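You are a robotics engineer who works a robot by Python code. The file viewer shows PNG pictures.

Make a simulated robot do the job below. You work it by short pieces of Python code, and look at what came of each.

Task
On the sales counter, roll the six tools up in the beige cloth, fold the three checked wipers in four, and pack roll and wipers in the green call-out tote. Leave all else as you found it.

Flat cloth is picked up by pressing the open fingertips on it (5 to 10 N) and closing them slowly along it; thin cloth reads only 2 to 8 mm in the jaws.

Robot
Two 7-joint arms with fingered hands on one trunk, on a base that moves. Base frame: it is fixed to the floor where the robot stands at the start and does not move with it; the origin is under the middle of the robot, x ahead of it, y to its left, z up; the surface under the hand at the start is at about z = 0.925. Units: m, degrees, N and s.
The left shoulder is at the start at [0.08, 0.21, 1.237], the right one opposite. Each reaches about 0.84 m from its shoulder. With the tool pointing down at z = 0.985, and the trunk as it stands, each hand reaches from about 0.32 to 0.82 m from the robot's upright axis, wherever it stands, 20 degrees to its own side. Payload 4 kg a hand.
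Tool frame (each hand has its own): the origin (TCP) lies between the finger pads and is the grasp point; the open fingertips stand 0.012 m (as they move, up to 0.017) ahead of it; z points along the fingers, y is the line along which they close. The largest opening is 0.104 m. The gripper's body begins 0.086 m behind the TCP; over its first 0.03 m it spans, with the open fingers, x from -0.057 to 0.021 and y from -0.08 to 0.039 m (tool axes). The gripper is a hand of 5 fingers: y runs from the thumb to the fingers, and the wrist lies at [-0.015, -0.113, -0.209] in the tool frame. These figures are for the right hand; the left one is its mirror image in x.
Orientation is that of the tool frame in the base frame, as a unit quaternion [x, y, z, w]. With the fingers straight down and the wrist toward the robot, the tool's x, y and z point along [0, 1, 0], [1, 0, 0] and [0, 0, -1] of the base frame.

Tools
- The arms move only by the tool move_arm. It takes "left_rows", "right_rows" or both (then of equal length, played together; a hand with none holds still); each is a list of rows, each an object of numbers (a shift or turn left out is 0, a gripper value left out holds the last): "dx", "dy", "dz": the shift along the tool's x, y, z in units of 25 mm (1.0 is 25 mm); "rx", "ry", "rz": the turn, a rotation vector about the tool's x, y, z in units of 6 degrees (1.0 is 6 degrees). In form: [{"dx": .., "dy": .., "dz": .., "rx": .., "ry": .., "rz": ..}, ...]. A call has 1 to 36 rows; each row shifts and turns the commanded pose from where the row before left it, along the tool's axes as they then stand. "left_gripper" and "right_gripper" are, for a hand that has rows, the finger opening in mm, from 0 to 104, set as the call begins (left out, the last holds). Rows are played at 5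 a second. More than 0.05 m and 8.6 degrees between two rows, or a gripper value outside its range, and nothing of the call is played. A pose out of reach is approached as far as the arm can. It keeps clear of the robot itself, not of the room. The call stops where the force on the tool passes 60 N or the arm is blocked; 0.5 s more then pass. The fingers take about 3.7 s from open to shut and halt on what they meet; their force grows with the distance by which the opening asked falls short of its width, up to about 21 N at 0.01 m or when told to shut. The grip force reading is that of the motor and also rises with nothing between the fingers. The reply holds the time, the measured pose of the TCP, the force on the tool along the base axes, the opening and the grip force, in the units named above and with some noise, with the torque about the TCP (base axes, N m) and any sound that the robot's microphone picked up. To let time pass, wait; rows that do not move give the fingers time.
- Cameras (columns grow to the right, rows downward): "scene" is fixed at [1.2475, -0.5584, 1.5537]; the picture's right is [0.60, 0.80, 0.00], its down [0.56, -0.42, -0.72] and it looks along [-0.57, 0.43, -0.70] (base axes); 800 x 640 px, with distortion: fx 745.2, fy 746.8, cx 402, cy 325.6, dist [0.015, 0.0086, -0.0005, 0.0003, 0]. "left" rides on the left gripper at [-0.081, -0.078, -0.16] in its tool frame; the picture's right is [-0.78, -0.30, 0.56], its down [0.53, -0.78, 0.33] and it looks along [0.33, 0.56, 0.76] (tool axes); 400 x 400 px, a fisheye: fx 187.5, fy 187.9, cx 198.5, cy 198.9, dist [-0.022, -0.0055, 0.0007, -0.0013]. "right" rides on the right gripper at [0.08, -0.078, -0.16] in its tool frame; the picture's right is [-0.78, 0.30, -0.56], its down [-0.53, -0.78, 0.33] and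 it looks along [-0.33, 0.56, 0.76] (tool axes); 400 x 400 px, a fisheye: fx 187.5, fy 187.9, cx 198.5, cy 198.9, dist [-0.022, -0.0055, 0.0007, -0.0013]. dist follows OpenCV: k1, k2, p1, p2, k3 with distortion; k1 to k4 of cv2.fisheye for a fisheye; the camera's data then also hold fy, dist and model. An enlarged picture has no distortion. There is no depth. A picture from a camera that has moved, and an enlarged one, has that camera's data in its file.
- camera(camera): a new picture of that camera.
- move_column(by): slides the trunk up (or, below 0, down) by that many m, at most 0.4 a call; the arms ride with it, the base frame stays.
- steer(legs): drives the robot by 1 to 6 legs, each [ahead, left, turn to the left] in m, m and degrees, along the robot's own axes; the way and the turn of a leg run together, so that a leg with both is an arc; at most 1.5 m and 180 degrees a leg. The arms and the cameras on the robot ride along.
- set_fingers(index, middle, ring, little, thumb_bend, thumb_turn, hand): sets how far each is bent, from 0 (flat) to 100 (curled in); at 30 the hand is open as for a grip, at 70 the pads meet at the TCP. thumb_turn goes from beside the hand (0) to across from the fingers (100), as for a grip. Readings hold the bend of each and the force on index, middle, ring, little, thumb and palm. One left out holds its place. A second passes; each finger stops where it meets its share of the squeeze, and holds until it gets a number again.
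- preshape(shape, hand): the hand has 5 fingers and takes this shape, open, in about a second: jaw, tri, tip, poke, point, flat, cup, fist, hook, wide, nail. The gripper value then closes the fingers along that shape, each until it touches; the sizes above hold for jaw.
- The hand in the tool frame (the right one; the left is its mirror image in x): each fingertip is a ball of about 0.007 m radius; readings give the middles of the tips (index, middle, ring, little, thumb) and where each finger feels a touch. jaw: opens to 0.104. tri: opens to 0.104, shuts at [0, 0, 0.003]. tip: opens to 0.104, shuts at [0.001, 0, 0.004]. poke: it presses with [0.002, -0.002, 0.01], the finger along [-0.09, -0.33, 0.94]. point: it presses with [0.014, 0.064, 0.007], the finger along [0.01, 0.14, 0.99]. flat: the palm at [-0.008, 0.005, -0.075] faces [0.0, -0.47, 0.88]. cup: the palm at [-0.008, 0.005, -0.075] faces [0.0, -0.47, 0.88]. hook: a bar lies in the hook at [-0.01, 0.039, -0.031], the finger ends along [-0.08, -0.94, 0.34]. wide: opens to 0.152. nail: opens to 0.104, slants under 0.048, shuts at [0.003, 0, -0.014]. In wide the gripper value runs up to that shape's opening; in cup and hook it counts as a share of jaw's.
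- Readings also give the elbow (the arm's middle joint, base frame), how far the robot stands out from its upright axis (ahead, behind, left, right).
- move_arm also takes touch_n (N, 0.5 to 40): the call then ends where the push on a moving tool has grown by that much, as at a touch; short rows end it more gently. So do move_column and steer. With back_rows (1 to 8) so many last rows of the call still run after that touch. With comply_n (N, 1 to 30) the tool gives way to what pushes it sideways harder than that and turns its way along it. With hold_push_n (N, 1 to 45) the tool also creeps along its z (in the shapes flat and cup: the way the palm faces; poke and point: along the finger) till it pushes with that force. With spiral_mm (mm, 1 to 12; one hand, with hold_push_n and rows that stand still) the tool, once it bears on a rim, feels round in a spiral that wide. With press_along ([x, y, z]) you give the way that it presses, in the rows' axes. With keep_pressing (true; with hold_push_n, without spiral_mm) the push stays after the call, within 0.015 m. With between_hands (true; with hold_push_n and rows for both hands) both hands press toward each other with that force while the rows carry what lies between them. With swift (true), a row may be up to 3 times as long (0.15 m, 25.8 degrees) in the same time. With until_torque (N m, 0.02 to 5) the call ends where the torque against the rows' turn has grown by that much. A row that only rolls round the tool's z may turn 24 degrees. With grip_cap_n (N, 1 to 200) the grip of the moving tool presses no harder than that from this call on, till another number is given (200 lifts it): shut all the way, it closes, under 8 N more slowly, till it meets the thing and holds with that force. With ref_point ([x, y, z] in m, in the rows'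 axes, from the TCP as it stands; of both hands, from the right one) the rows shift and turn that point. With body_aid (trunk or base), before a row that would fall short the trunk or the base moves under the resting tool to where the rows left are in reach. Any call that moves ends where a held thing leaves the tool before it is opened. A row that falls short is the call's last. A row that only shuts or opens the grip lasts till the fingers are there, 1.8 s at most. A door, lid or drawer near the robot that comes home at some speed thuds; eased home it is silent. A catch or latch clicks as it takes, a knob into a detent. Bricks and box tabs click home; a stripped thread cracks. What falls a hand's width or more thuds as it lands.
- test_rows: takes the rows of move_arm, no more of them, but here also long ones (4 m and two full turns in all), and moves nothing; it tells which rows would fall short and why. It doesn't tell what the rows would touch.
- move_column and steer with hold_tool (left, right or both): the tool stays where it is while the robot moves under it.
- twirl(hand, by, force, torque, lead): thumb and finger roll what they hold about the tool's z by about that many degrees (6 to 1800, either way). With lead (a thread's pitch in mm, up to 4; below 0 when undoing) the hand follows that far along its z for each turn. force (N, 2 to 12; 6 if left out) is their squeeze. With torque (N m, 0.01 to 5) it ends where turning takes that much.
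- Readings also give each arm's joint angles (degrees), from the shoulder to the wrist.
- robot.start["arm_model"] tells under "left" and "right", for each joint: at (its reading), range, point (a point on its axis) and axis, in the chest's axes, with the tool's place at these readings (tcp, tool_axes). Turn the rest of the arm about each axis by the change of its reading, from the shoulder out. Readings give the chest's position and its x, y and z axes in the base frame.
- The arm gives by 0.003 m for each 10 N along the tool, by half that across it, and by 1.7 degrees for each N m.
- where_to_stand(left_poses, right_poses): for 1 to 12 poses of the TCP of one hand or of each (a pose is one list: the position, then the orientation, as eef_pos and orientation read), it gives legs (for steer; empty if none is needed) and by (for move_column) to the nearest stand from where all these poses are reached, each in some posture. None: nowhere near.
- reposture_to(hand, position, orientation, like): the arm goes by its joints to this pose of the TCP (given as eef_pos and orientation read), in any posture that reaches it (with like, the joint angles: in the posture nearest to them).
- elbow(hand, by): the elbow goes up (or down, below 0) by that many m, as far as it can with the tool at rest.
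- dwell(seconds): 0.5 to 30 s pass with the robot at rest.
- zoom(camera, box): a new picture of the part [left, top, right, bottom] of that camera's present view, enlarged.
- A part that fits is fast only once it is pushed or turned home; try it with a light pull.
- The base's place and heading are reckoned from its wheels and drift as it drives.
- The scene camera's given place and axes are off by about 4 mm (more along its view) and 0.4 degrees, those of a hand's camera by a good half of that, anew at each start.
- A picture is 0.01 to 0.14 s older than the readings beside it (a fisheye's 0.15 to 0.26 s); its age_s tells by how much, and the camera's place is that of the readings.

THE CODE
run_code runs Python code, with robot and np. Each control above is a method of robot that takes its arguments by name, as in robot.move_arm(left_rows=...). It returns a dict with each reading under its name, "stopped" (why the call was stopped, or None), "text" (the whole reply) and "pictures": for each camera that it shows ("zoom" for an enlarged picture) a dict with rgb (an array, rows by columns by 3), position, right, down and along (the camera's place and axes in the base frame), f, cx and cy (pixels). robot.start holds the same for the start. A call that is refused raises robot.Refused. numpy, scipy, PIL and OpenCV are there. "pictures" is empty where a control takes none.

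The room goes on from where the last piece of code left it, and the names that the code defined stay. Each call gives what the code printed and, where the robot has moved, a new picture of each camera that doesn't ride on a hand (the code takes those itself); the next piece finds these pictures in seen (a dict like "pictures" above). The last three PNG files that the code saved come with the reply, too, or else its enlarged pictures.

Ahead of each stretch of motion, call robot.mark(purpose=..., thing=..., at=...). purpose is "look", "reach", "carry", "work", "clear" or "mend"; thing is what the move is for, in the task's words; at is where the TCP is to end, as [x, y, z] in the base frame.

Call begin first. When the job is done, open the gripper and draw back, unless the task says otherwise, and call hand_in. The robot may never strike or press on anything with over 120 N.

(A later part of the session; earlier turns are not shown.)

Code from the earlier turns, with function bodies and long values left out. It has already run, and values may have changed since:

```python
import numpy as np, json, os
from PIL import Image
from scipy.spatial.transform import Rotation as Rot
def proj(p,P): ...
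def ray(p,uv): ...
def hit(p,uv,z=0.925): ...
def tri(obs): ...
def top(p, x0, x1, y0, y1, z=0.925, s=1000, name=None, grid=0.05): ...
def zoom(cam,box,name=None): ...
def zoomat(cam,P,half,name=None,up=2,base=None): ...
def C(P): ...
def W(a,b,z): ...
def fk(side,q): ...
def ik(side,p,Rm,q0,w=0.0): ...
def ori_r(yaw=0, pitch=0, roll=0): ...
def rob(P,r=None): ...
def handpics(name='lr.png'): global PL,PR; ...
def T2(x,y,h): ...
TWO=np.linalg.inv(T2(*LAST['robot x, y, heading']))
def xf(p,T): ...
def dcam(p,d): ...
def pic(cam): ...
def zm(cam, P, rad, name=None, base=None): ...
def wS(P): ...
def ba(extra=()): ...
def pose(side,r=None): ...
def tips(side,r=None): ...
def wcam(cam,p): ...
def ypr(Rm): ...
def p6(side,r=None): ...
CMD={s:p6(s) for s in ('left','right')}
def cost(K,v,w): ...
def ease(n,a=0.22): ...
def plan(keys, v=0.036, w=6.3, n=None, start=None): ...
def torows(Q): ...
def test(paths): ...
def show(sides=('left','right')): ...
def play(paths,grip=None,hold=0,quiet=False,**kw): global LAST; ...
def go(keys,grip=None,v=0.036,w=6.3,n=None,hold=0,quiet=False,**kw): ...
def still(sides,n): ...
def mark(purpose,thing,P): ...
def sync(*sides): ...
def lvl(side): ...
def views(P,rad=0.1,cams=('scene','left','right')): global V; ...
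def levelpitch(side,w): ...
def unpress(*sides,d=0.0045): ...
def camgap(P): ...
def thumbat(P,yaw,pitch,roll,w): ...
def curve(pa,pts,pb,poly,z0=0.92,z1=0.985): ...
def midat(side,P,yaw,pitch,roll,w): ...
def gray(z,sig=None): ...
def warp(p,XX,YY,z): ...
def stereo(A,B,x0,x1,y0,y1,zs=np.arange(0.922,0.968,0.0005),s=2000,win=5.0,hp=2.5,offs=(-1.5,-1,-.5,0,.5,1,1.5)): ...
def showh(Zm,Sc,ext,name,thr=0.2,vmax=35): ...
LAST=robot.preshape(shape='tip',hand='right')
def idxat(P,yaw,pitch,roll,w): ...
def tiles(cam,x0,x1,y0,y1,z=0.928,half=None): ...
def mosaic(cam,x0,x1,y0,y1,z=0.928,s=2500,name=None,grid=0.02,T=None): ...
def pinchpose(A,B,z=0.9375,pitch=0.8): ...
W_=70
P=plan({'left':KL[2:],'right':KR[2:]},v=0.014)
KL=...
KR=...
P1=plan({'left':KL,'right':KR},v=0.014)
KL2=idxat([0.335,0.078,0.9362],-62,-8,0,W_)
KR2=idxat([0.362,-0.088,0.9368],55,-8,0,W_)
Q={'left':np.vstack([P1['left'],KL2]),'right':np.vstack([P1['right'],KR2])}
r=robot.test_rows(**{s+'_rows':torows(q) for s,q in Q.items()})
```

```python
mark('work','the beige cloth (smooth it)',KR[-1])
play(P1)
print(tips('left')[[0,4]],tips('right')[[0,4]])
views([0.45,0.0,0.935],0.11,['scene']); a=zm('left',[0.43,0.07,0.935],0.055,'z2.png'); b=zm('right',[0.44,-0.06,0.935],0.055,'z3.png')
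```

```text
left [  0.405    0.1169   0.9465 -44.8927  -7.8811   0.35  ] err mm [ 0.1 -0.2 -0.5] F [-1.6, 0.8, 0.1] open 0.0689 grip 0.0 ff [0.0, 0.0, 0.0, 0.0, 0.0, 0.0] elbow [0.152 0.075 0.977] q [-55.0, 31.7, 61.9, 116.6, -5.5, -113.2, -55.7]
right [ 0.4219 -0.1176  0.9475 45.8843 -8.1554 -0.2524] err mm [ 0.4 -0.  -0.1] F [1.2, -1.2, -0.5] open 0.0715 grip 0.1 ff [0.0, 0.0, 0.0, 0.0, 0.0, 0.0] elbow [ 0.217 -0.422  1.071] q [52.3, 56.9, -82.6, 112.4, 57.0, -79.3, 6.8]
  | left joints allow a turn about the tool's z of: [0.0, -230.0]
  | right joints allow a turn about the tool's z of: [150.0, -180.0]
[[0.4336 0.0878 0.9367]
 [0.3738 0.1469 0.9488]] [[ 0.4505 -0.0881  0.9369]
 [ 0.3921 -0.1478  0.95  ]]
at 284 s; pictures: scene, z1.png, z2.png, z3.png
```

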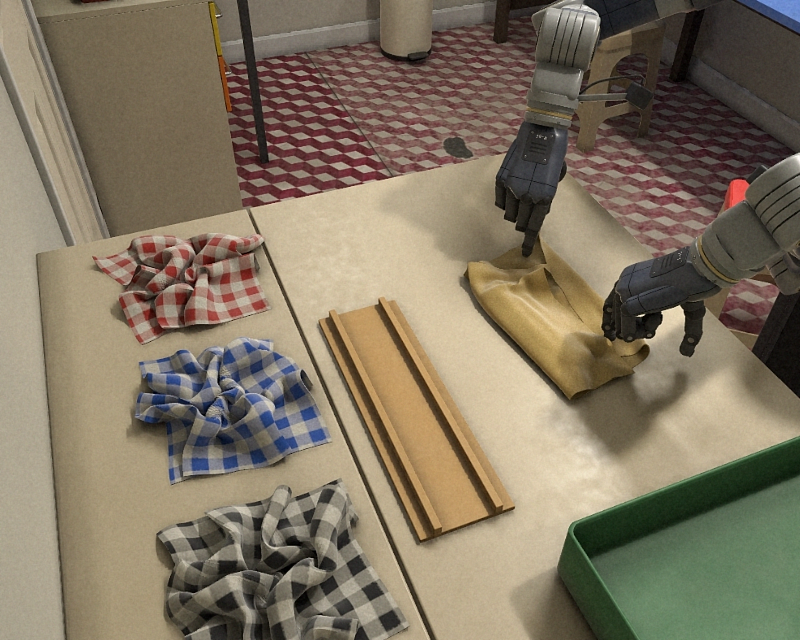

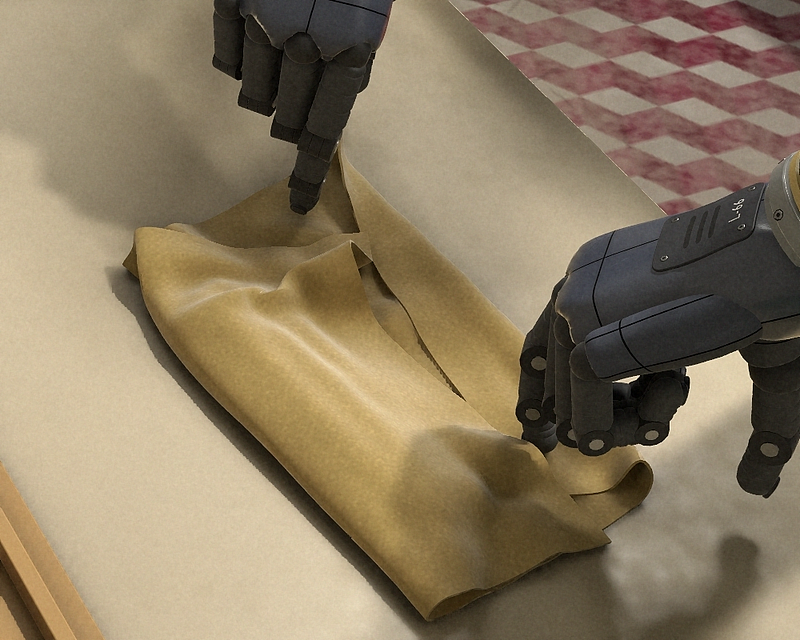

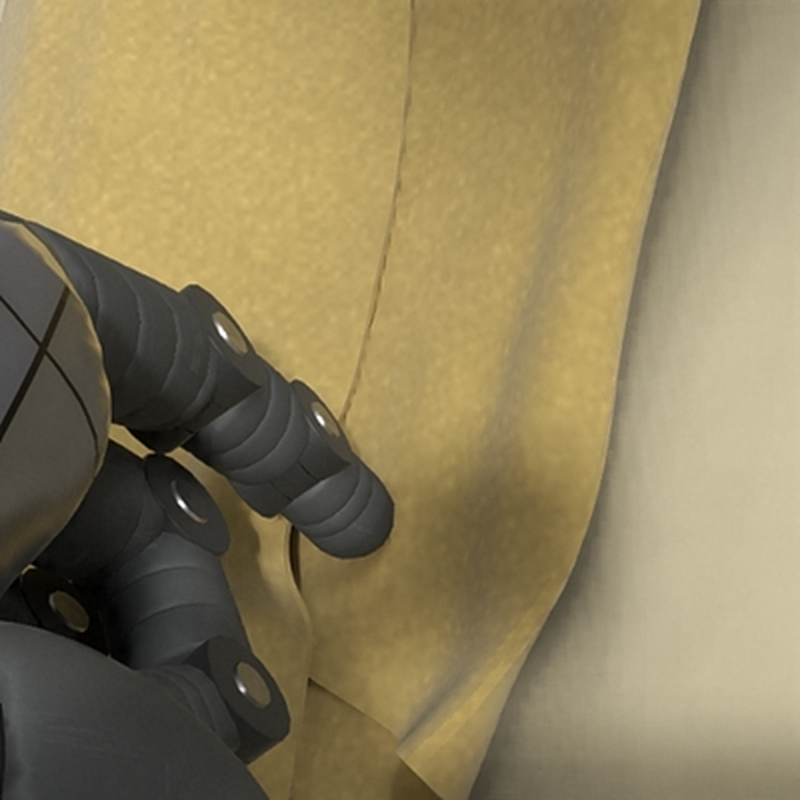

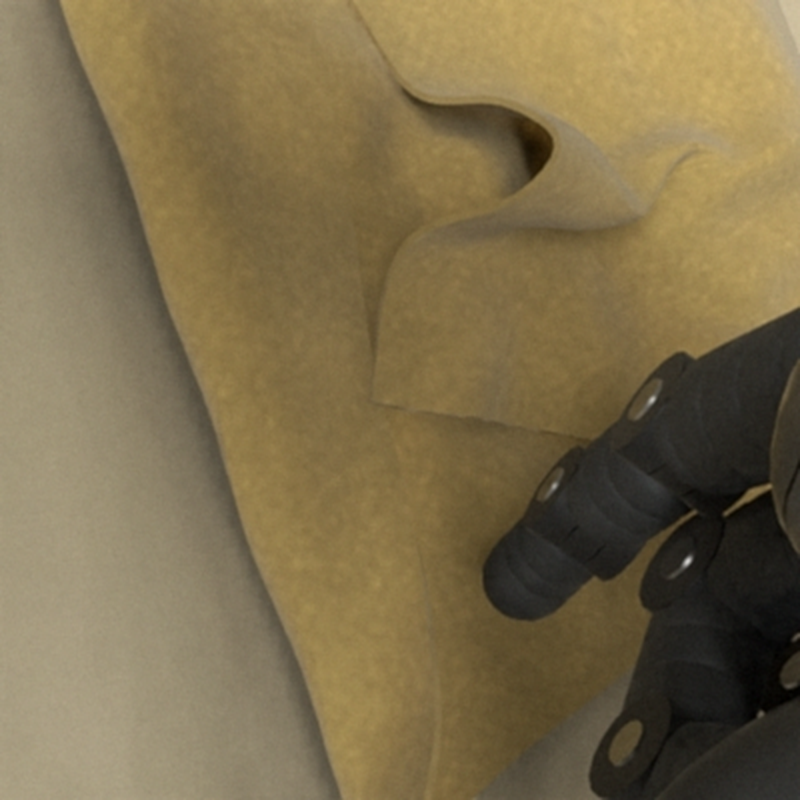

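```python
mark('work','the beige cloth (open the hem of its tail)',KL2)
go({'left':[KL2],'right':[KR2]},n=9)
print(tips('left')[[0,4]],tips('right')[[0,4]])
views([0.43,0.0,0.935],0.125,['scene']); mosaic('right',0.30,0.58,-0.17,0.19,name='z2.png',s=2500,z=0.931);
```

```text
left [  0.3159   0.114    0.9446 -61.8609  -7.9677   0.2581] err mm [ 0.2 -0.2 -1.4] F [-2.1, 0.0, 0.2] open 0.0691 grip 0.0 ff [0.0, 0.1, 0.0, 0.0, 0.0, 0.1] elbow [ 0.127 -0.043  1.079] q [-74.8, 57.8, 96.7, 129.9, -31.2, -115.1, -104.4]
right [ 0.3391 -0.1224  0.9466 55.0701 -8.0673 -0.363 ] err mm [ 0.6 -0.8 -0. ] F [0.1, -1.7, 0.1] open 0.0715 grip 0.0 ff [0.1, 0.0, 0.1, 0.1, 0.0, 0.0] elbow [ 0.163 -0.44   1.06 ] q [65.1, 53.7, -91.8, 127.1, 57.6, -80.8, 1.6]
  | left joints allow a turn about the tool's z of: [60.0, -50.0]
  | right joints allow a turn about the tool's z of: [60.0, -200.0]
[[0.3347 0.0779 0.9348]
 [0.2948 0.1518 0.9469]] [[ 0.3627 -0.0887  0.936 ]
 [ 0.3145 -0.1571  0.9491]]
at 287 s; pictures: scene, z1.png, z2.png
```

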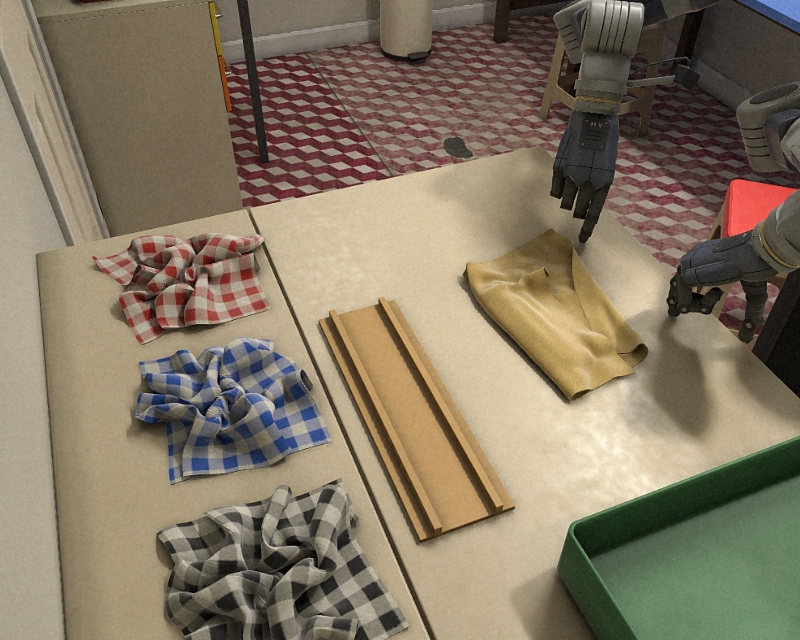

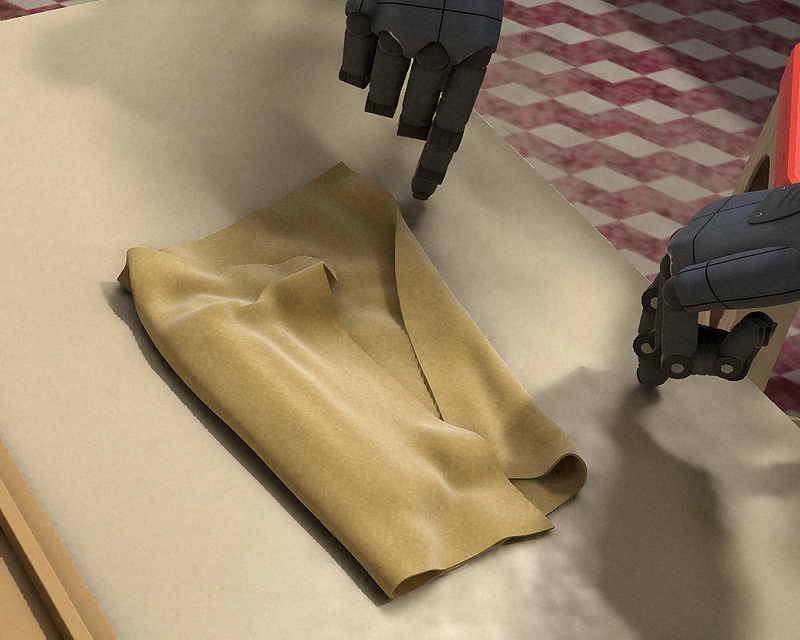

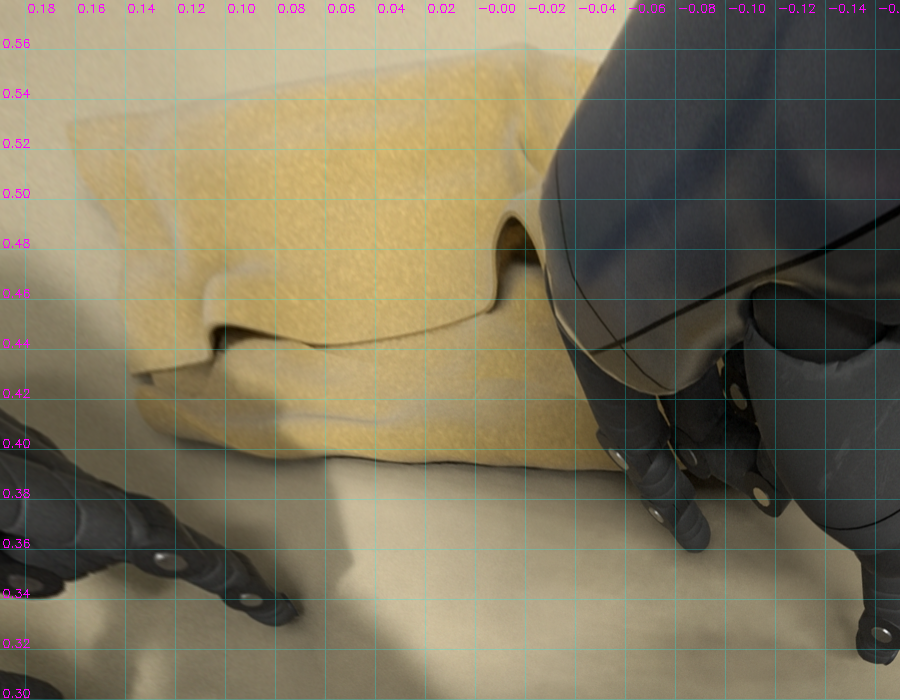

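```python
SL=zm('scene',[0.415,0.12,0.935],0.035,'z1.png'); a=zm('left',[0.415,0.105,0.935],0.04,'z2.png'); SR=zm('scene',[0.415,-0.03,0.935],0.05); b=zm('left',[0.42,-0.02,0.935],0.065)
Image.fromarray(np.hstack([SR['rgb'],b['rgb'][80:720]])).save('z3.png'); print(a['position'])
```

```text
[0.2167 0.1242 1.1138]
at 287 s; pictures: z1.png, z2.png, z3.png
```

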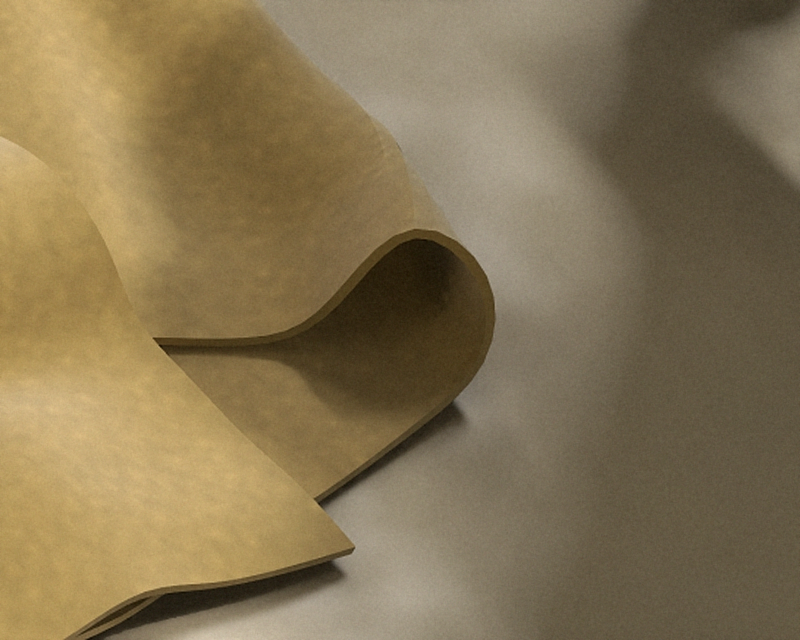

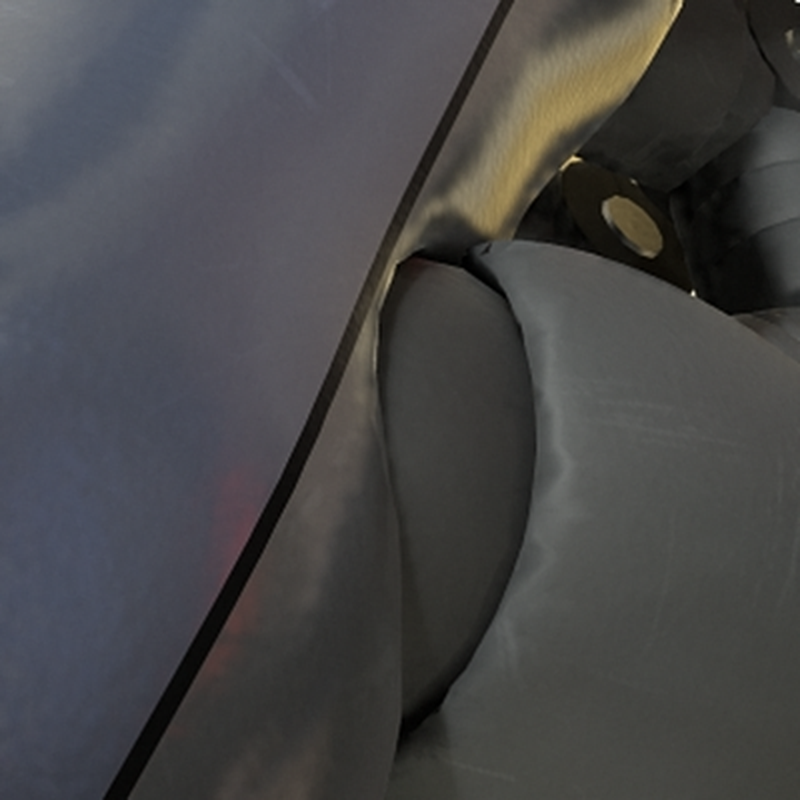

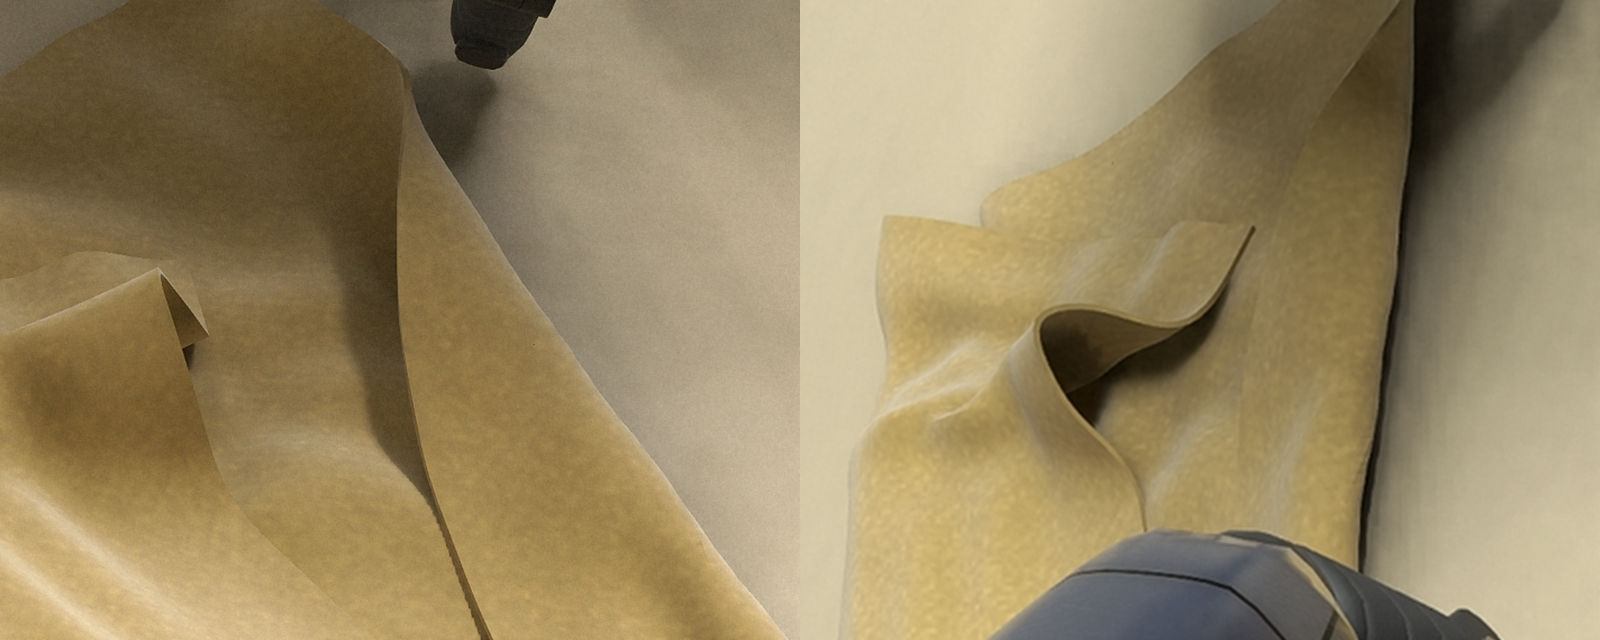

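```python
print(curve(SR,[(405,130),(398,230),(405,350),(420,460),(440,525)],b,[(595,85),(540,155),(505,220),(470,310),(445,410),(440,550)]))
print('loop bottom',hit(SL,(455,402),0.926),'base edge',hit(SL,(318,498),0.926),'hem side edge',hit(SL,(270,340),0.931),hit(SL,(160,341),0.931))
for z in (0.94,0.945,0.95): print(z,hit(SL,(420,234),z),hit(SL,(491,315),z-0.009))
```

```text
[[ 0.399  -0.0596  0.946   1.3158]
 [ 0.4109 -0.0408  0.9435  0.607 ]
 [ 0.4202 -0.0211  0.9375  1.5599]
 [ 0.4261 -0.0045  0.9305  1.9868]
 [ 0.4262  0.0035  0.924  51.9074]]
loop bottom [0.4099 0.1253 0.926 ] base edge [0.4315 0.132  0.926 ] hem side edge [0.4269 0.1141 0.931 ] [0.438 0.11  0.931]
0.94 [0.4098 0.1132 0.94  ] [0.4026 0.1194 0.931 ]
0.945 [0.4137 0.117  0.945 ] [0.4066 0.1231 0.936 ]
0.95 [0.4176 0.1208 0.95  ] [0.4105 0.1268 0.941 ]
at 287 s; pictures: none, as the robot has not moved
```

```python
wl=34
KL=[CMD['left']+[0.01,0.005,0.025,-3,5,0],thumbat([0.40,0.15,0.958],-80,22,0,wl),thumbat([0.414,0.145,0.9362],-80,24,0,wl)]
KR=[CMD['right']+[0.01,0,0.03,0,0,0],idxat([0.432,-0.037,0.965],45,-10,0,W_),idxat([0.436,-0.035,0.9372],45,-10,0,W_)]
P1=plan({'left':KL,'right':KR})
KL2=[thumbat([0.417,0.108,0.9362],-80,24,0,wl),thumbat([0.40,0.103,0.943],-80,24,0,wl),thumbat([0.365,0.097,0.944],-80,24,0,wl),thumbat([0.338,0.094,0.939],-80,24,0,wl)]
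KR2=[idxat([0.415,-0.035,0.9365],45,-10,0,W_),idxat([0.395,-0.033,0.941],47,-10,0,W_),idxat([0.37,-0.032,0.941],52,-10,0,W_),idxat([0.345,-0.032,0.937],58,-10,0,W_)]
Q={'left':np.vstack([P1['left'],KL2]),'right':np.vstack([P1['right'],KR2])}; print(len(Q['left']),camgap(Q).min())
r=robot.test_rows(**{s+'_rows':torows(q) for s,q in Q.items()}); print(r['text'].split('\nleft fing')[0])
```

```text
13 0.247
every row is in reach
at 287 s; pictures: scene
```

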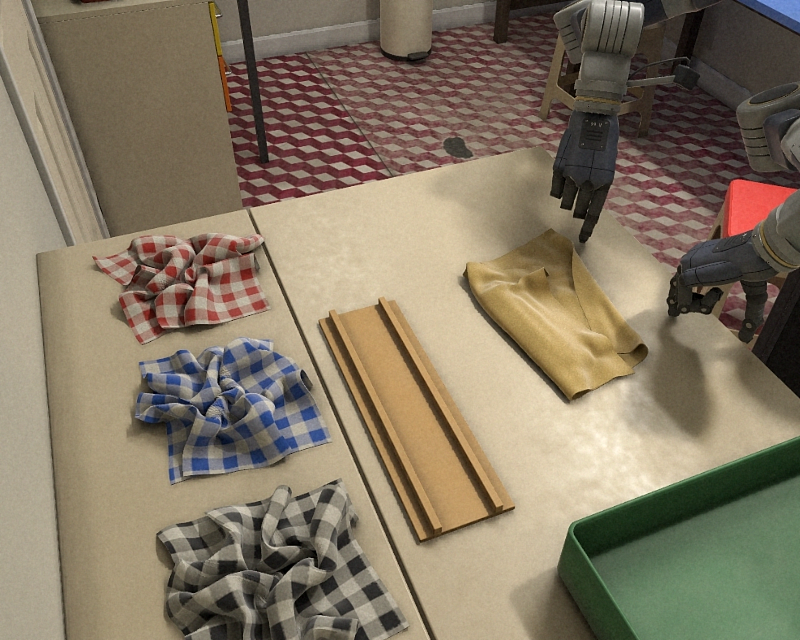

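```python
mark('reach','the beige cloth (hem of its tail)',KL[-1])
play(P1,grip={'left':wl})
print(tips('left')[[0,4]],tips('right')[[0,4]])
a=zm('left',[0.415,0.125,0.935],0.035,'z1.png'); b=zm('right',[0.42,-0.03,0.935],0.045,'z2.png'); c=zm('right',[0.415,0.12,0.935],0.04,'z3.png')
```

```text
left [  0.418    0.1247   0.9479 -80.46    23.921    0.4324] err mm [ 0.4  0.2 -0.6] F [-1.1, 1.1, 0.7] open 0.033 grip 0.1 ff [0.1, 0.0, 0.0, 0.1, 0.0, 0.0] elbow [0.346 0.069 1.263] q [-24.1, 92.5, 124.4, 97.9, -62.9, -111.8, -157.3]
right [  0.4085  -0.0637   0.948   44.9895 -10.056   -0.2868] err mm [ 1.3  0.1 -0.4] F [-1.4, -0.1, 1.4] open 0.0715 grip 0.1 ff [0.1, 0.1, 0.1, 0.1, 0.1, 0.1] elbow [ 0.259 -0.39   1.076] q [40.3, 57.7, -82.8, 112.1, 52.1, -82.1, 19.2]
  | left joints allow a turn about the tool's z of: [20.0, -60.0]
  | right joints allow a turn about the tool's z of: [140.0, -190.0]
[[0.422  0.1009 0.9539]
 [0.4147 0.1462 0.9356]] [[ 0.4373 -0.0349  0.936 ]
 [ 0.3783 -0.0934  0.952 ]]
at 289 s; pictures: scene, z1.png, z2.png, z3.png
```

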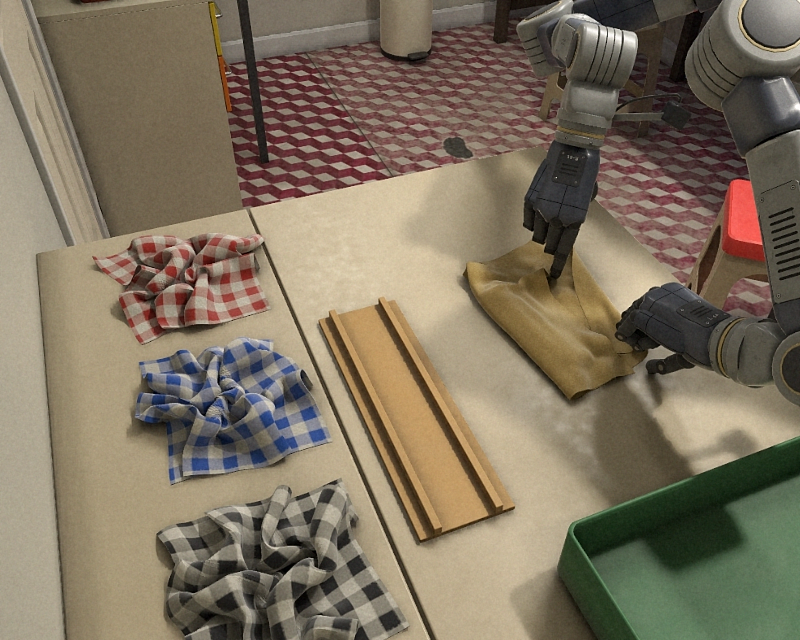

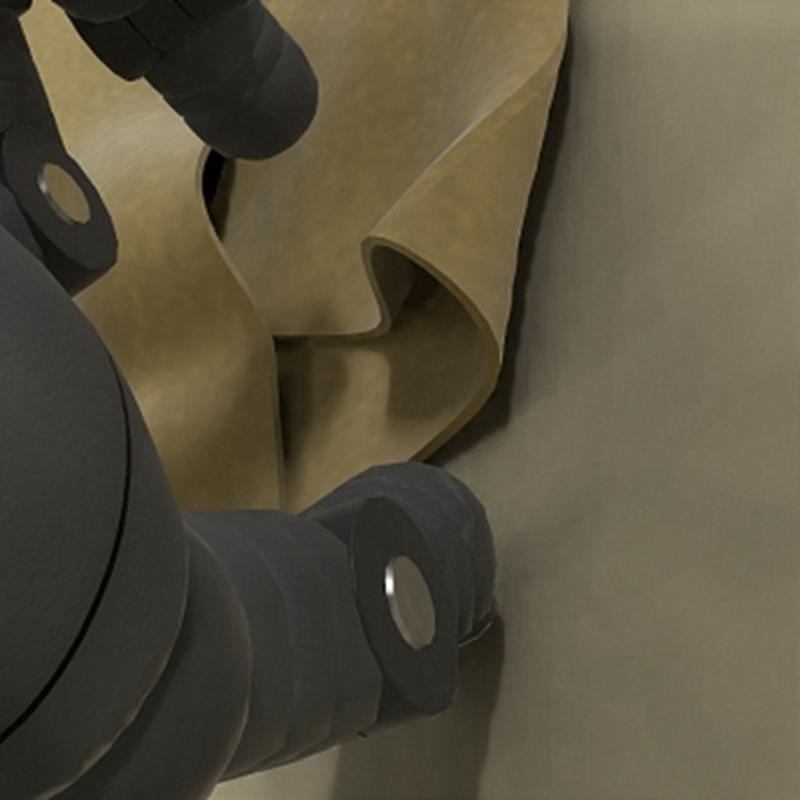

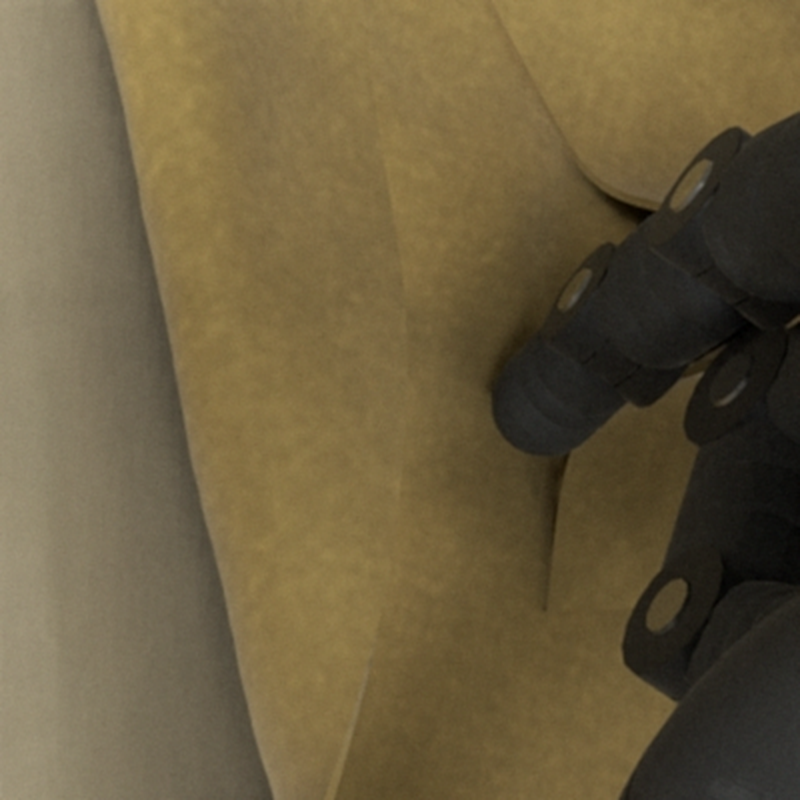

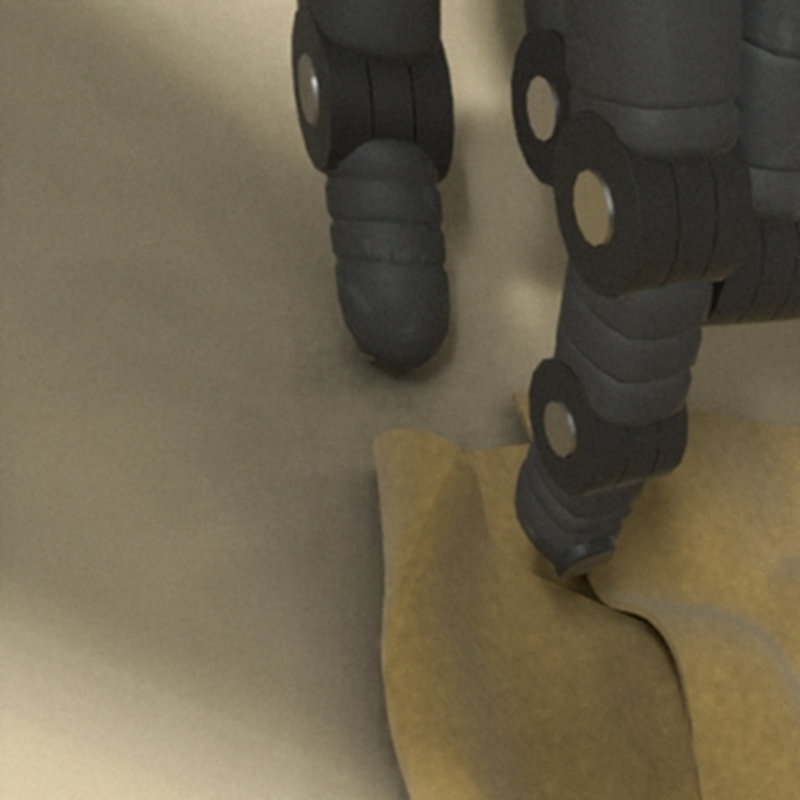

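```python
print(tri([(a,(372,240)),(c,(470,452))]),tri([(a,(498,365)),(c,(376,440))]),hit(a,(385,333),0.931))
KL2=[thumbat([0.4135,0.125,0.936],-80,24,0,wl),thumbat([0.412,0.109,0.937],-80,24,0,wl),thumbat([0.396,0.102,0.944],-80,24,0,wl),thumbat([0.365,0.097,0.944],-80,24,0,wl),thumbat([0.338,0.094,0.939],-80,24,0,wl)]
KR2=[idxat([0.415,-0.035,0.9372],45,-10,0,W_),idxat([0.395,-0.033,0.941],47,-10,0,W_),idxat([0.37,-0.032,0.941],52,-10,0,W_),idxat([0.345,-0.032,0.938],58,-10,0,W_)]
P=plan({'left':KL2,'right':KR2},v=0.012); print(len(P['left']))
r=robot.test_rows(**{s+'_rows':torows(q) for s,q in P.items()}); print(r['text'].split('\nleft fing')[0])
```

```text
(array([0.4133, 0.1157, 0.943 ]), [0.0012896986782376491, 0.0012896986782377664]) (array([0.4062, 0.1259, 0.9314]), [0.0007845058846523523, 0.0007845058846521646]) [0.4192 0.1164 0.931 ]
13
every row is in reach
at 289 s; pictures: scene
```

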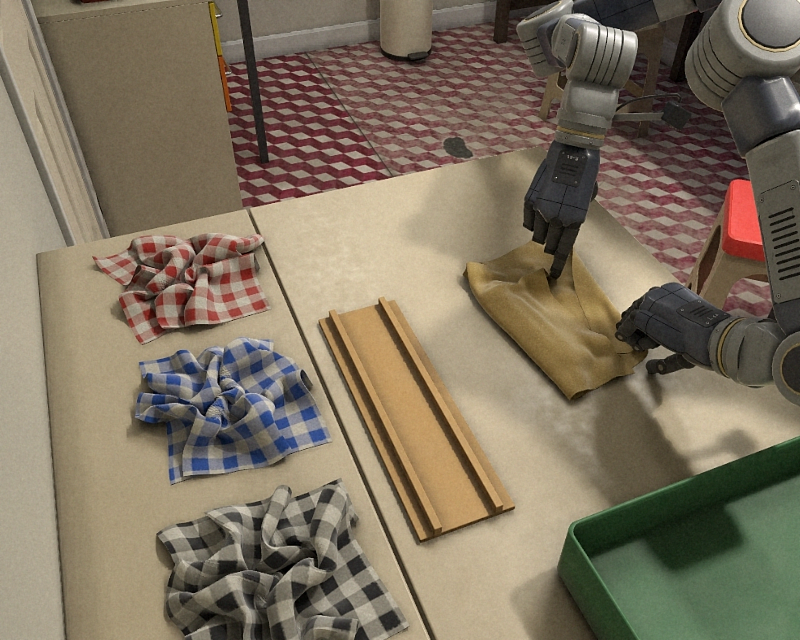

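```python
mark('work','the beige cloth (open the hem of its tail)',KL2[-1])
play(P)
views([0.42,0.02,0.935],0.13,['scene']); a=zm('left',[0.37,0.09,0.935],0.05,'z2.png'); b=zm('right',[0.38,0.02,0.935],0.075,'z3.png')
```

```text
left [  0.3418   0.0734   0.9507 -80.3862  23.8224   0.4952] err mm [ 0.2 -0.2 -0.6] F [-1.3, -2.1, -0.1] open 0.033 grip 0.1 ff [0.0, 0.0, 0.0, 0.1, 0.1, 0.0] elbow [0.312 0.02  1.274] q [-36.1, 94.6, 129.5, 116.0, -59.2, -111.8, -166.2]
right [  0.324   -0.0665   0.9484  58.2041 -10.1234  -0.322 ] err mm [ 0.6 -0.  -0.8] F [0.2, -1.4, -0.2] open 0.0715 grip 0.2 ff [0.0, 0.0, 0.0, 0.0, 0.1, 0.0] elbow [ 0.229 -0.411  1.069] q [48.2, 55.6, -90.8, 126.3, 53.6, -83.0, 14.2]
  | left joints allow a turn about the tool's z of: [10.0, -50.0]
  | right joints allow a turn about the tool's z of: [50.0, -200.0]
at 292 s; pictures: scene, z1.png, z2.png, z3.png
```

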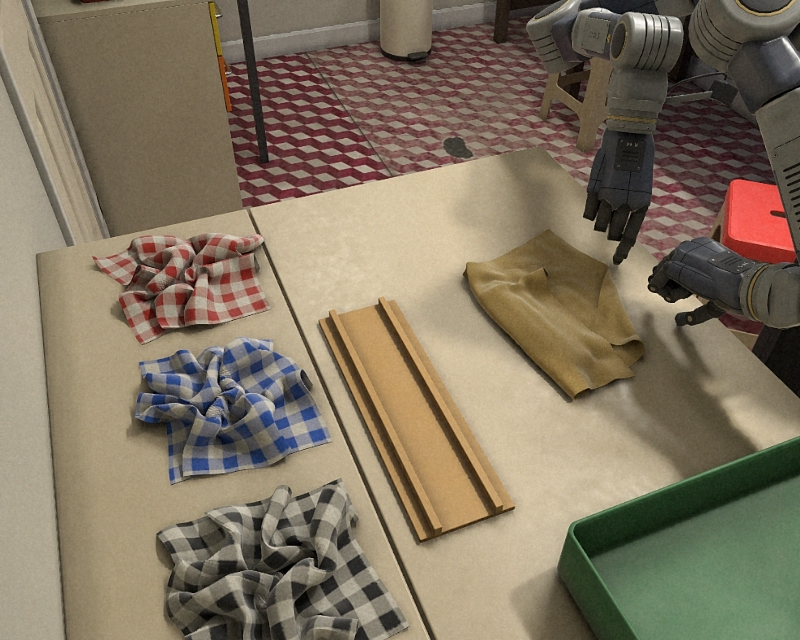

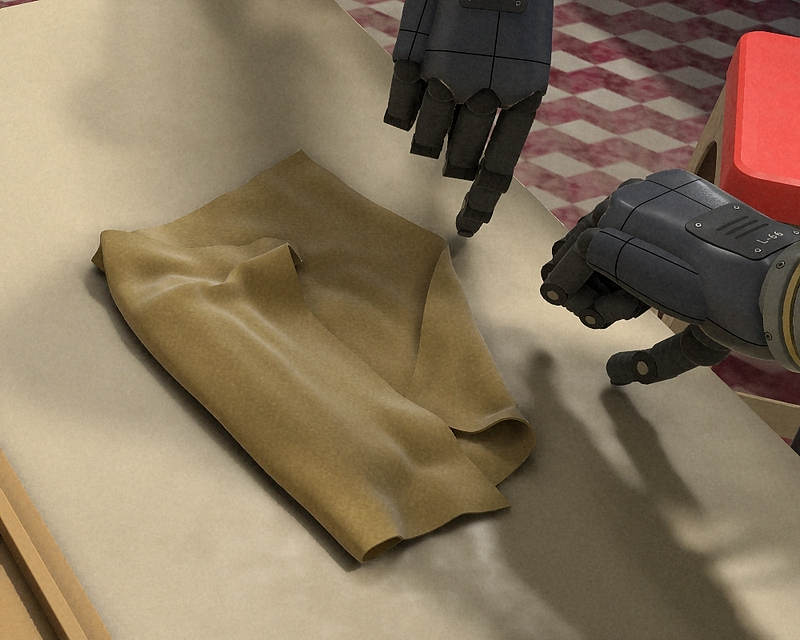

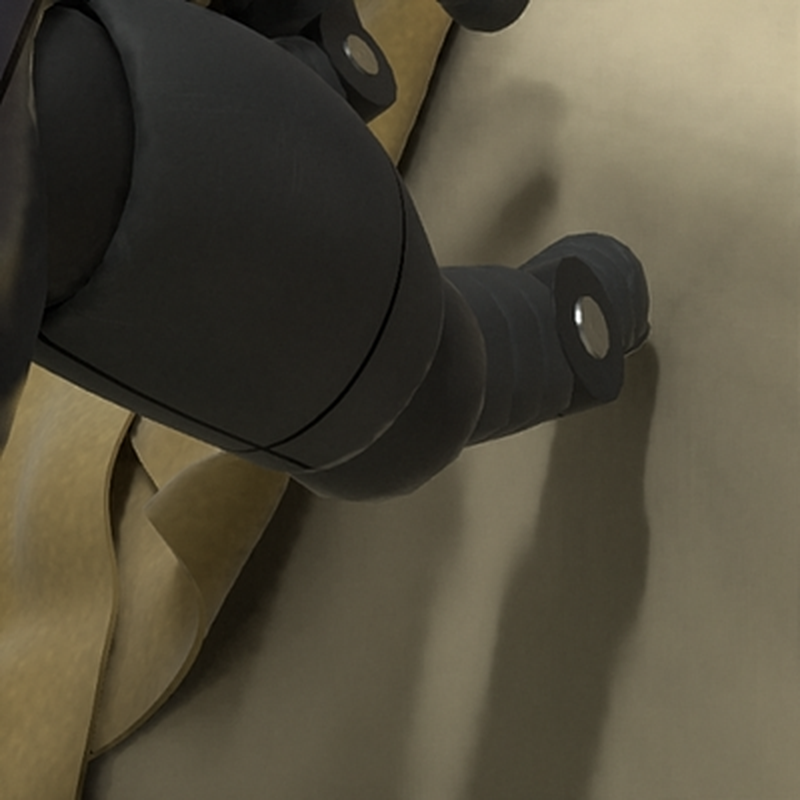

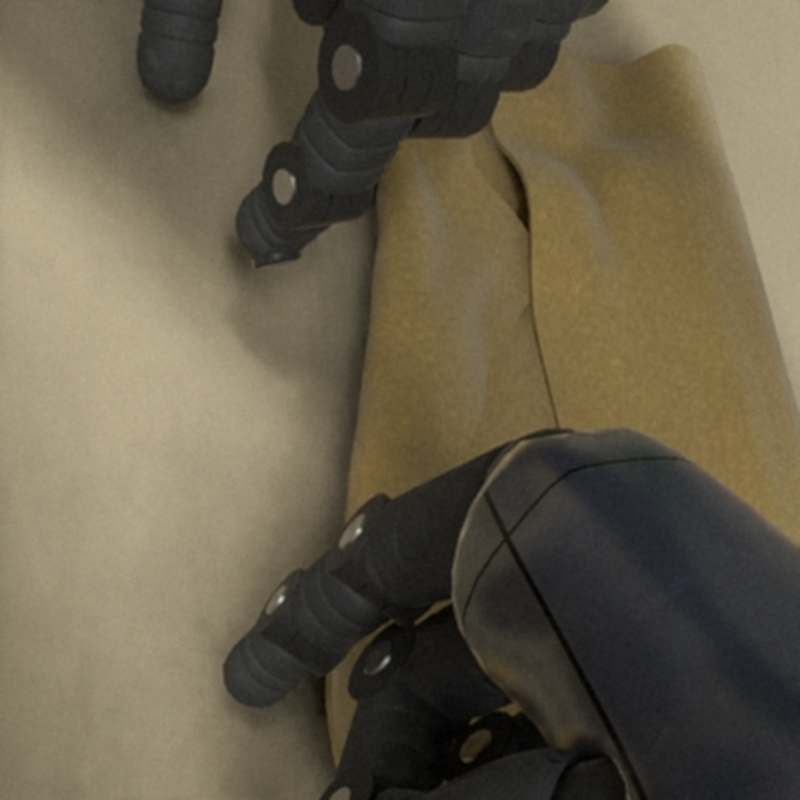

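```python
S=V['scene']
print([hit(S,uv,z).round(4) for uv,z in [((445,245),0.945),((432,280),0.947),((420,330),0.942),((412,385),0.934)]])
kl=idxat([0.415,-0.005,0.975],-50,-10,0,50); kr=idxat([0.50,-0.10,1.0],45,-8,0,60)
P=plan({'left':[CMD['left']+[0.005,0,0.02,2,-5,0],kl],'right':[CMD['right']+[0.01,-0.01,0.03,0,0,0],kr]}); print(len(P['left']),camgap(P).min(),np.min([np.linalg.norm(a[:3]-b[:3]) for a,b in zip(P['left'],P['right'])]))
Q={'left':np.vstack([P['left'],idxat([0.415,-0.005,0.937],-50,-10,0,50),idxat([0.345,0.10,0.94],-50,-10,0,50)]),'right':np.vstack([P['right'],kr,kr])}
r=robot.test_rows(**{s+'_rows':torows(q) for s,q in Q.items()}); print(r['text'].split('\nleft fing')[0])
```

```text
[array([ 0.3749, -0.0133,  0.945 ]), array([0.3983, 0.0105, 0.947 ]), array([0.4209, 0.0369, 0.942 ]), array([0.4402, 0.0633, 0.934 ])]
10 0.138 0.14120557552649657
left hand would fall short: row 4 (row 4: the arm would meet the robot's body; short by 0.004 m and 3.0 degrees; another posture of the arm reaches the last pose; with body_aid the robot looks for a place from which the rows are in reach)
at 292 s; pictures: scene
```

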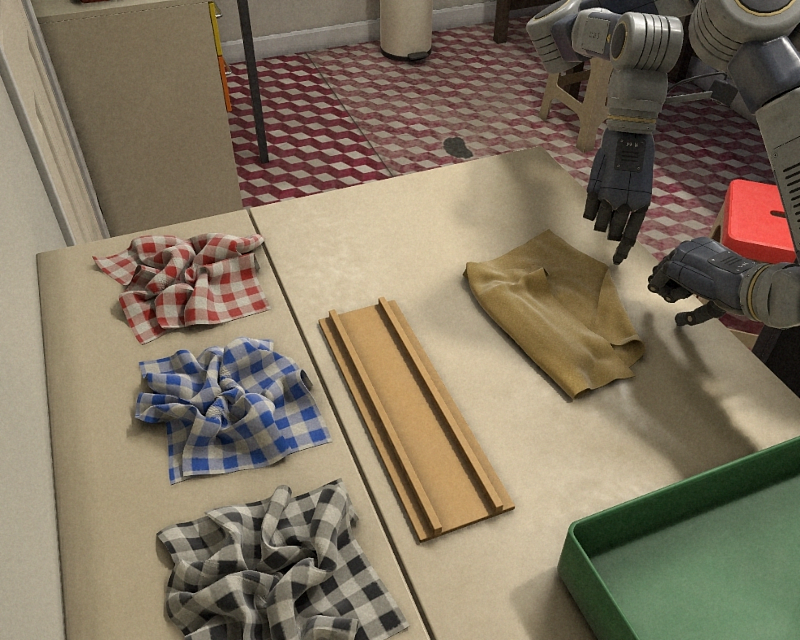

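```python
def chestT(r=None):
    r=r or LAST; T=np.eye(4); T[:3,:3]=np.array(r['chest axes']).T; T[:3,3]=r['chest position']; return TWO@T
def fkw(side,q):
    T=chestT(); p,Rm,pts=fk(side,q); return T[:3,:3]@p+T[:3,3], T[:3,:3]@Rm, [T[:3,:3]@x+T[:3,3] for x in pts]
def ikw(side,k,q0):
    T=np.linalg.inv(chestT()); return ik(side,T[:3,:3]@np.array(k[:3])+T[:3,3],T[:3,:3]@ori_r(*k[3:]),np.array(q0,float))
def odo(k):
    T=np.linalg.inv(TWO); return [float(x) for x in T[:3,:3]@np.array(k[:3])+T[:3,3]],[float(x) for x in Rot.from_matrix(T[:3,:3]@ori_r(*k[3:])).as_quat()]
q0=np.array(LAST['left_joint angles']); print(fkw('left',q0)[0],p6('left'))
ka=CMD['left']+[0.02,0.0,0.06,0,0,0]; qa,e=ikw('left',ka,q0); print(qa.round(1),e)
kl=idxat([0.415,-0.005,1.0],-50,-10,0,50); qb,e=ikw('left',kl,[-50,40,55,112,-10,-110,-58]); print(qb.round(1),e)
for t in np.linspace(0,1,9):
    p,Rm,pts=fkw('left',qa+(qb-qa)*t); print(p.round(3),np.round(ypr(Rm)),pts[3].round(2),pts[5].round(2))
```

```text
[0.3397 0.0745 0.9514] [  0.3418   0.0734   0.9507 -80.3862  23.8224   0.4952]
[ -38.5  104.2  120.5  116.8  -65.6 -113.1 -156.8] 0.0007755801702762822
[ -70.    53.7   60.8  111.7  -31.9 -114.   -57.7] 0.0029417168798097104
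[0.362 0.074 1.011] [-80.  24.   0.] [0.3  0.02 1.32] [0.34 0.26 1.16]
[0.367 0.093 0.998] [-73.  16.  -5.] [ 0.29 -0.    1.29] [0.35 0.26 1.16]
[0.375 0.108 0.992] [-67.   9.  -7.] [ 0.27 -0.02  1.25] [0.36 0.26 1.18]
[0.385 0.116 0.991] [-62.   3.  -8.] [ 0.26 -0.03  1.22] [0.36 0.25 1.19]
[0.395 0.114 0.995] [-58.  -2.  -7.] [ 0.24 -0.04  1.18] [0.37 0.23 1.2 ]
[0.403 0.103 1.001] [-54.  -5.  -5.] [ 0.21 -0.04  1.15] [0.37 0.2  1.22]
[0.408 0.083 1.006] [-52.  -7.  -3.] [ 0.19 -0.04  1.11] [0.38 0.17 1.23]
[0.406 0.054 1.01 ] [-50.  -9.  -1.] [ 0.17 -0.03  1.08] [0.37 0.13 1.23]
[0.395 0.019 1.009] [-50. -10.   0.] [ 0.14 -0.02  1.05] [0.36 0.09 1.24]
at 292 s; pictures: none, as the robot has not moved
```

```python
kl=np.array([0.46,0.235,1.06,-45,0,0]); qb,e=ikw('left',kl,[-40,45,55,105,-10,-105,-58]); print(qb.round(1),e)
ka=CMD['left']+[0.02,0.01,0.065,0,0,0]; qa,e=ikw('left',ka,q0)
for t in np.linspace(0,1,7):
    p,Rm,pts=fkw('left',qa+(qb-qa)*t); print(p.round(3),np.round(ypr(Rm)),pts[3].round(2),pts[5].round(2))
KR=[CMD['right']+[0.01,0,0.03,5,5,0],thumbat([0.42,-0.012,0.965],122,24,0,70),thumbat([0.42,-0.012,0.937],125,25,0,70)]
KR2=[thumbat([0.399,0.016,0.937],125,25,0,70),thumbat([0.375,0.05,0.942],125,25,0,70),thumbat([0.343,0.095,0.939],125,25,0,70)]
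```

```text
[ -31.3   87.9   81.5  105.2  -54.9 -114.  -108.3] 0.006270545023962708
[0.362 0.084 1.016] [-80.  24.   0.] [0.3  0.02 1.32] [0.34 0.27 1.16]
[0.382 0.115 1.016] [-73.  19.  -2.] [0.31 0.02 1.31] [0.35 0.29 1.18]
[0.401 0.146 1.019] [-67.  14.  -3.] [0.31 0.02 1.29] [0.36 0.3  1.19]
[0.417 0.173 1.026] [-61.  10.  -3.] [0.32 0.03 1.27] [0.37 0.32 1.21]
[0.433 0.198 1.035] [-56.   6.  -2.] [0.32 0.03 1.26] [0.37 0.32 1.23]
[0.447 0.219 1.047] [-50.   3.  -1.] [0.32 0.03 1.24] [0.38 0.33 1.25]
[0.46  0.235 1.06 ] [-45.  -0.   0.] [0.33 0.04 1.22] [0.39 0.33 1.27]
at 292 s; pictures: none, as the robot has not moved
```

```python
kl=np.array([0.56,0.215,1.03,-50,5,0]); qb,e=ikw('left',kl,[-25,50,52,90,-5,-100,-65]); print(qb.round(1),e)
for t in np.linspace(0,1,7):
    p,Rm,pts=fkw('left',qa+(qb-qa)*t); print(p.round(3),np.round(ypr(Rm)),pts[3].round(2),pts[5].round(2))
```

```text
[  -7.2   53.4   36.6   82.9   11.6 -114.   -64.5] 0.00892389619774993
[0.362 0.084 1.016] [-80.  24.   0.] [0.3  0.02 1.32] [0.34 0.27 1.16]
[0.436 0.169 1.02 ] [-65.  17.   5.] [0.32 0.04 1.28] [0.36 0.32 1.19]
[0.489 0.238 1.044] [-55.  13.  11.] [0.34 0.06 1.23] [0.38 0.35 1.22]
[0.528 0.275 1.071] [-50.  12.  15.] [0.35 0.08 1.18] [0.4  0.37 1.25]
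[0.555 0.278 1.084] [-49.  11.  15.] [0.34 0.11 1.13] [0.43 0.36 1.26]
[0.568 0.255 1.071] [-49.   9.  10.] [0.33 0.14 1.09] [0.46 0.35 1.26]
[0.56  0.215 1.03 ] [-50.   5.   0.] [0.31 0.17 1.05] [0.49 0.33 1.23]
at 292 s; pictures: none, as the robot has not moved
```

```python
kl=np.array([0.55,0.21,1.02,-25,5,0]); qb,e=ikw('left',kl,[-35,55,57,97,-15,-97,-48]); print(qb.round(1),e)
mark('clear','the beige cloth',kl)
go({'left':[ka],'right':[CMD['right']+[0.03,-0.005,0.04,15,8,0]]},quiet=True)
p_,o_=odo(kl)
LAST=robot.reposture_to(hand='left',position=p_,orientation=o_,like=[float(x) for x in qb]); sync('left','right'); show()
mosaic('left',0.33,0.58,-0.15,0.18,name='z1.png',s=2800,z=0.931); views([0.41,0.03,0.935],0.07,['scene']); S=V['scene']; Image.fromarray(S['rgb']).save('z2.png'); b=zm('right',[0.41,0.03,0.935],0.06,'z3.png')
```

```text
[ -28.1   54.4   57.3   97.8  -11.9 -102.5  -57.2] 0.0005259778043371978
left [  0.5498   0.2095   1.0198 -25.0293   4.7863  -0.0813] err mm [0. 0. 0.] F [1.0, 0.2, -0.9] open 0.033 grip 0.0 ff [0.0, 0.1, 0.0, 0.0, 0.0, 0.1] elbow [0.283 0.076 1.058] q [-28.9, 55.6, 58.7, 98.4, -13.4, -102.9, -58.5]
right [ 0.3543 -0.0712  0.9886 73.1505 -2.0597 -0.1681] err mm [0. 0. 0.] F [-0.2, -0.8, 0.2] open 0.0715 grip 0.1 ff [0.1, 0.0, 0.0, 0.0, 0.0, 0.0] elbow [ 0.222 -0.427  1.081] q [51.9, 59.4, -80.8, 121.3, 73.0, -78.1, -10.5]
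at 295 s; pictures: scene, z1.png, z2.png, z3.png
```

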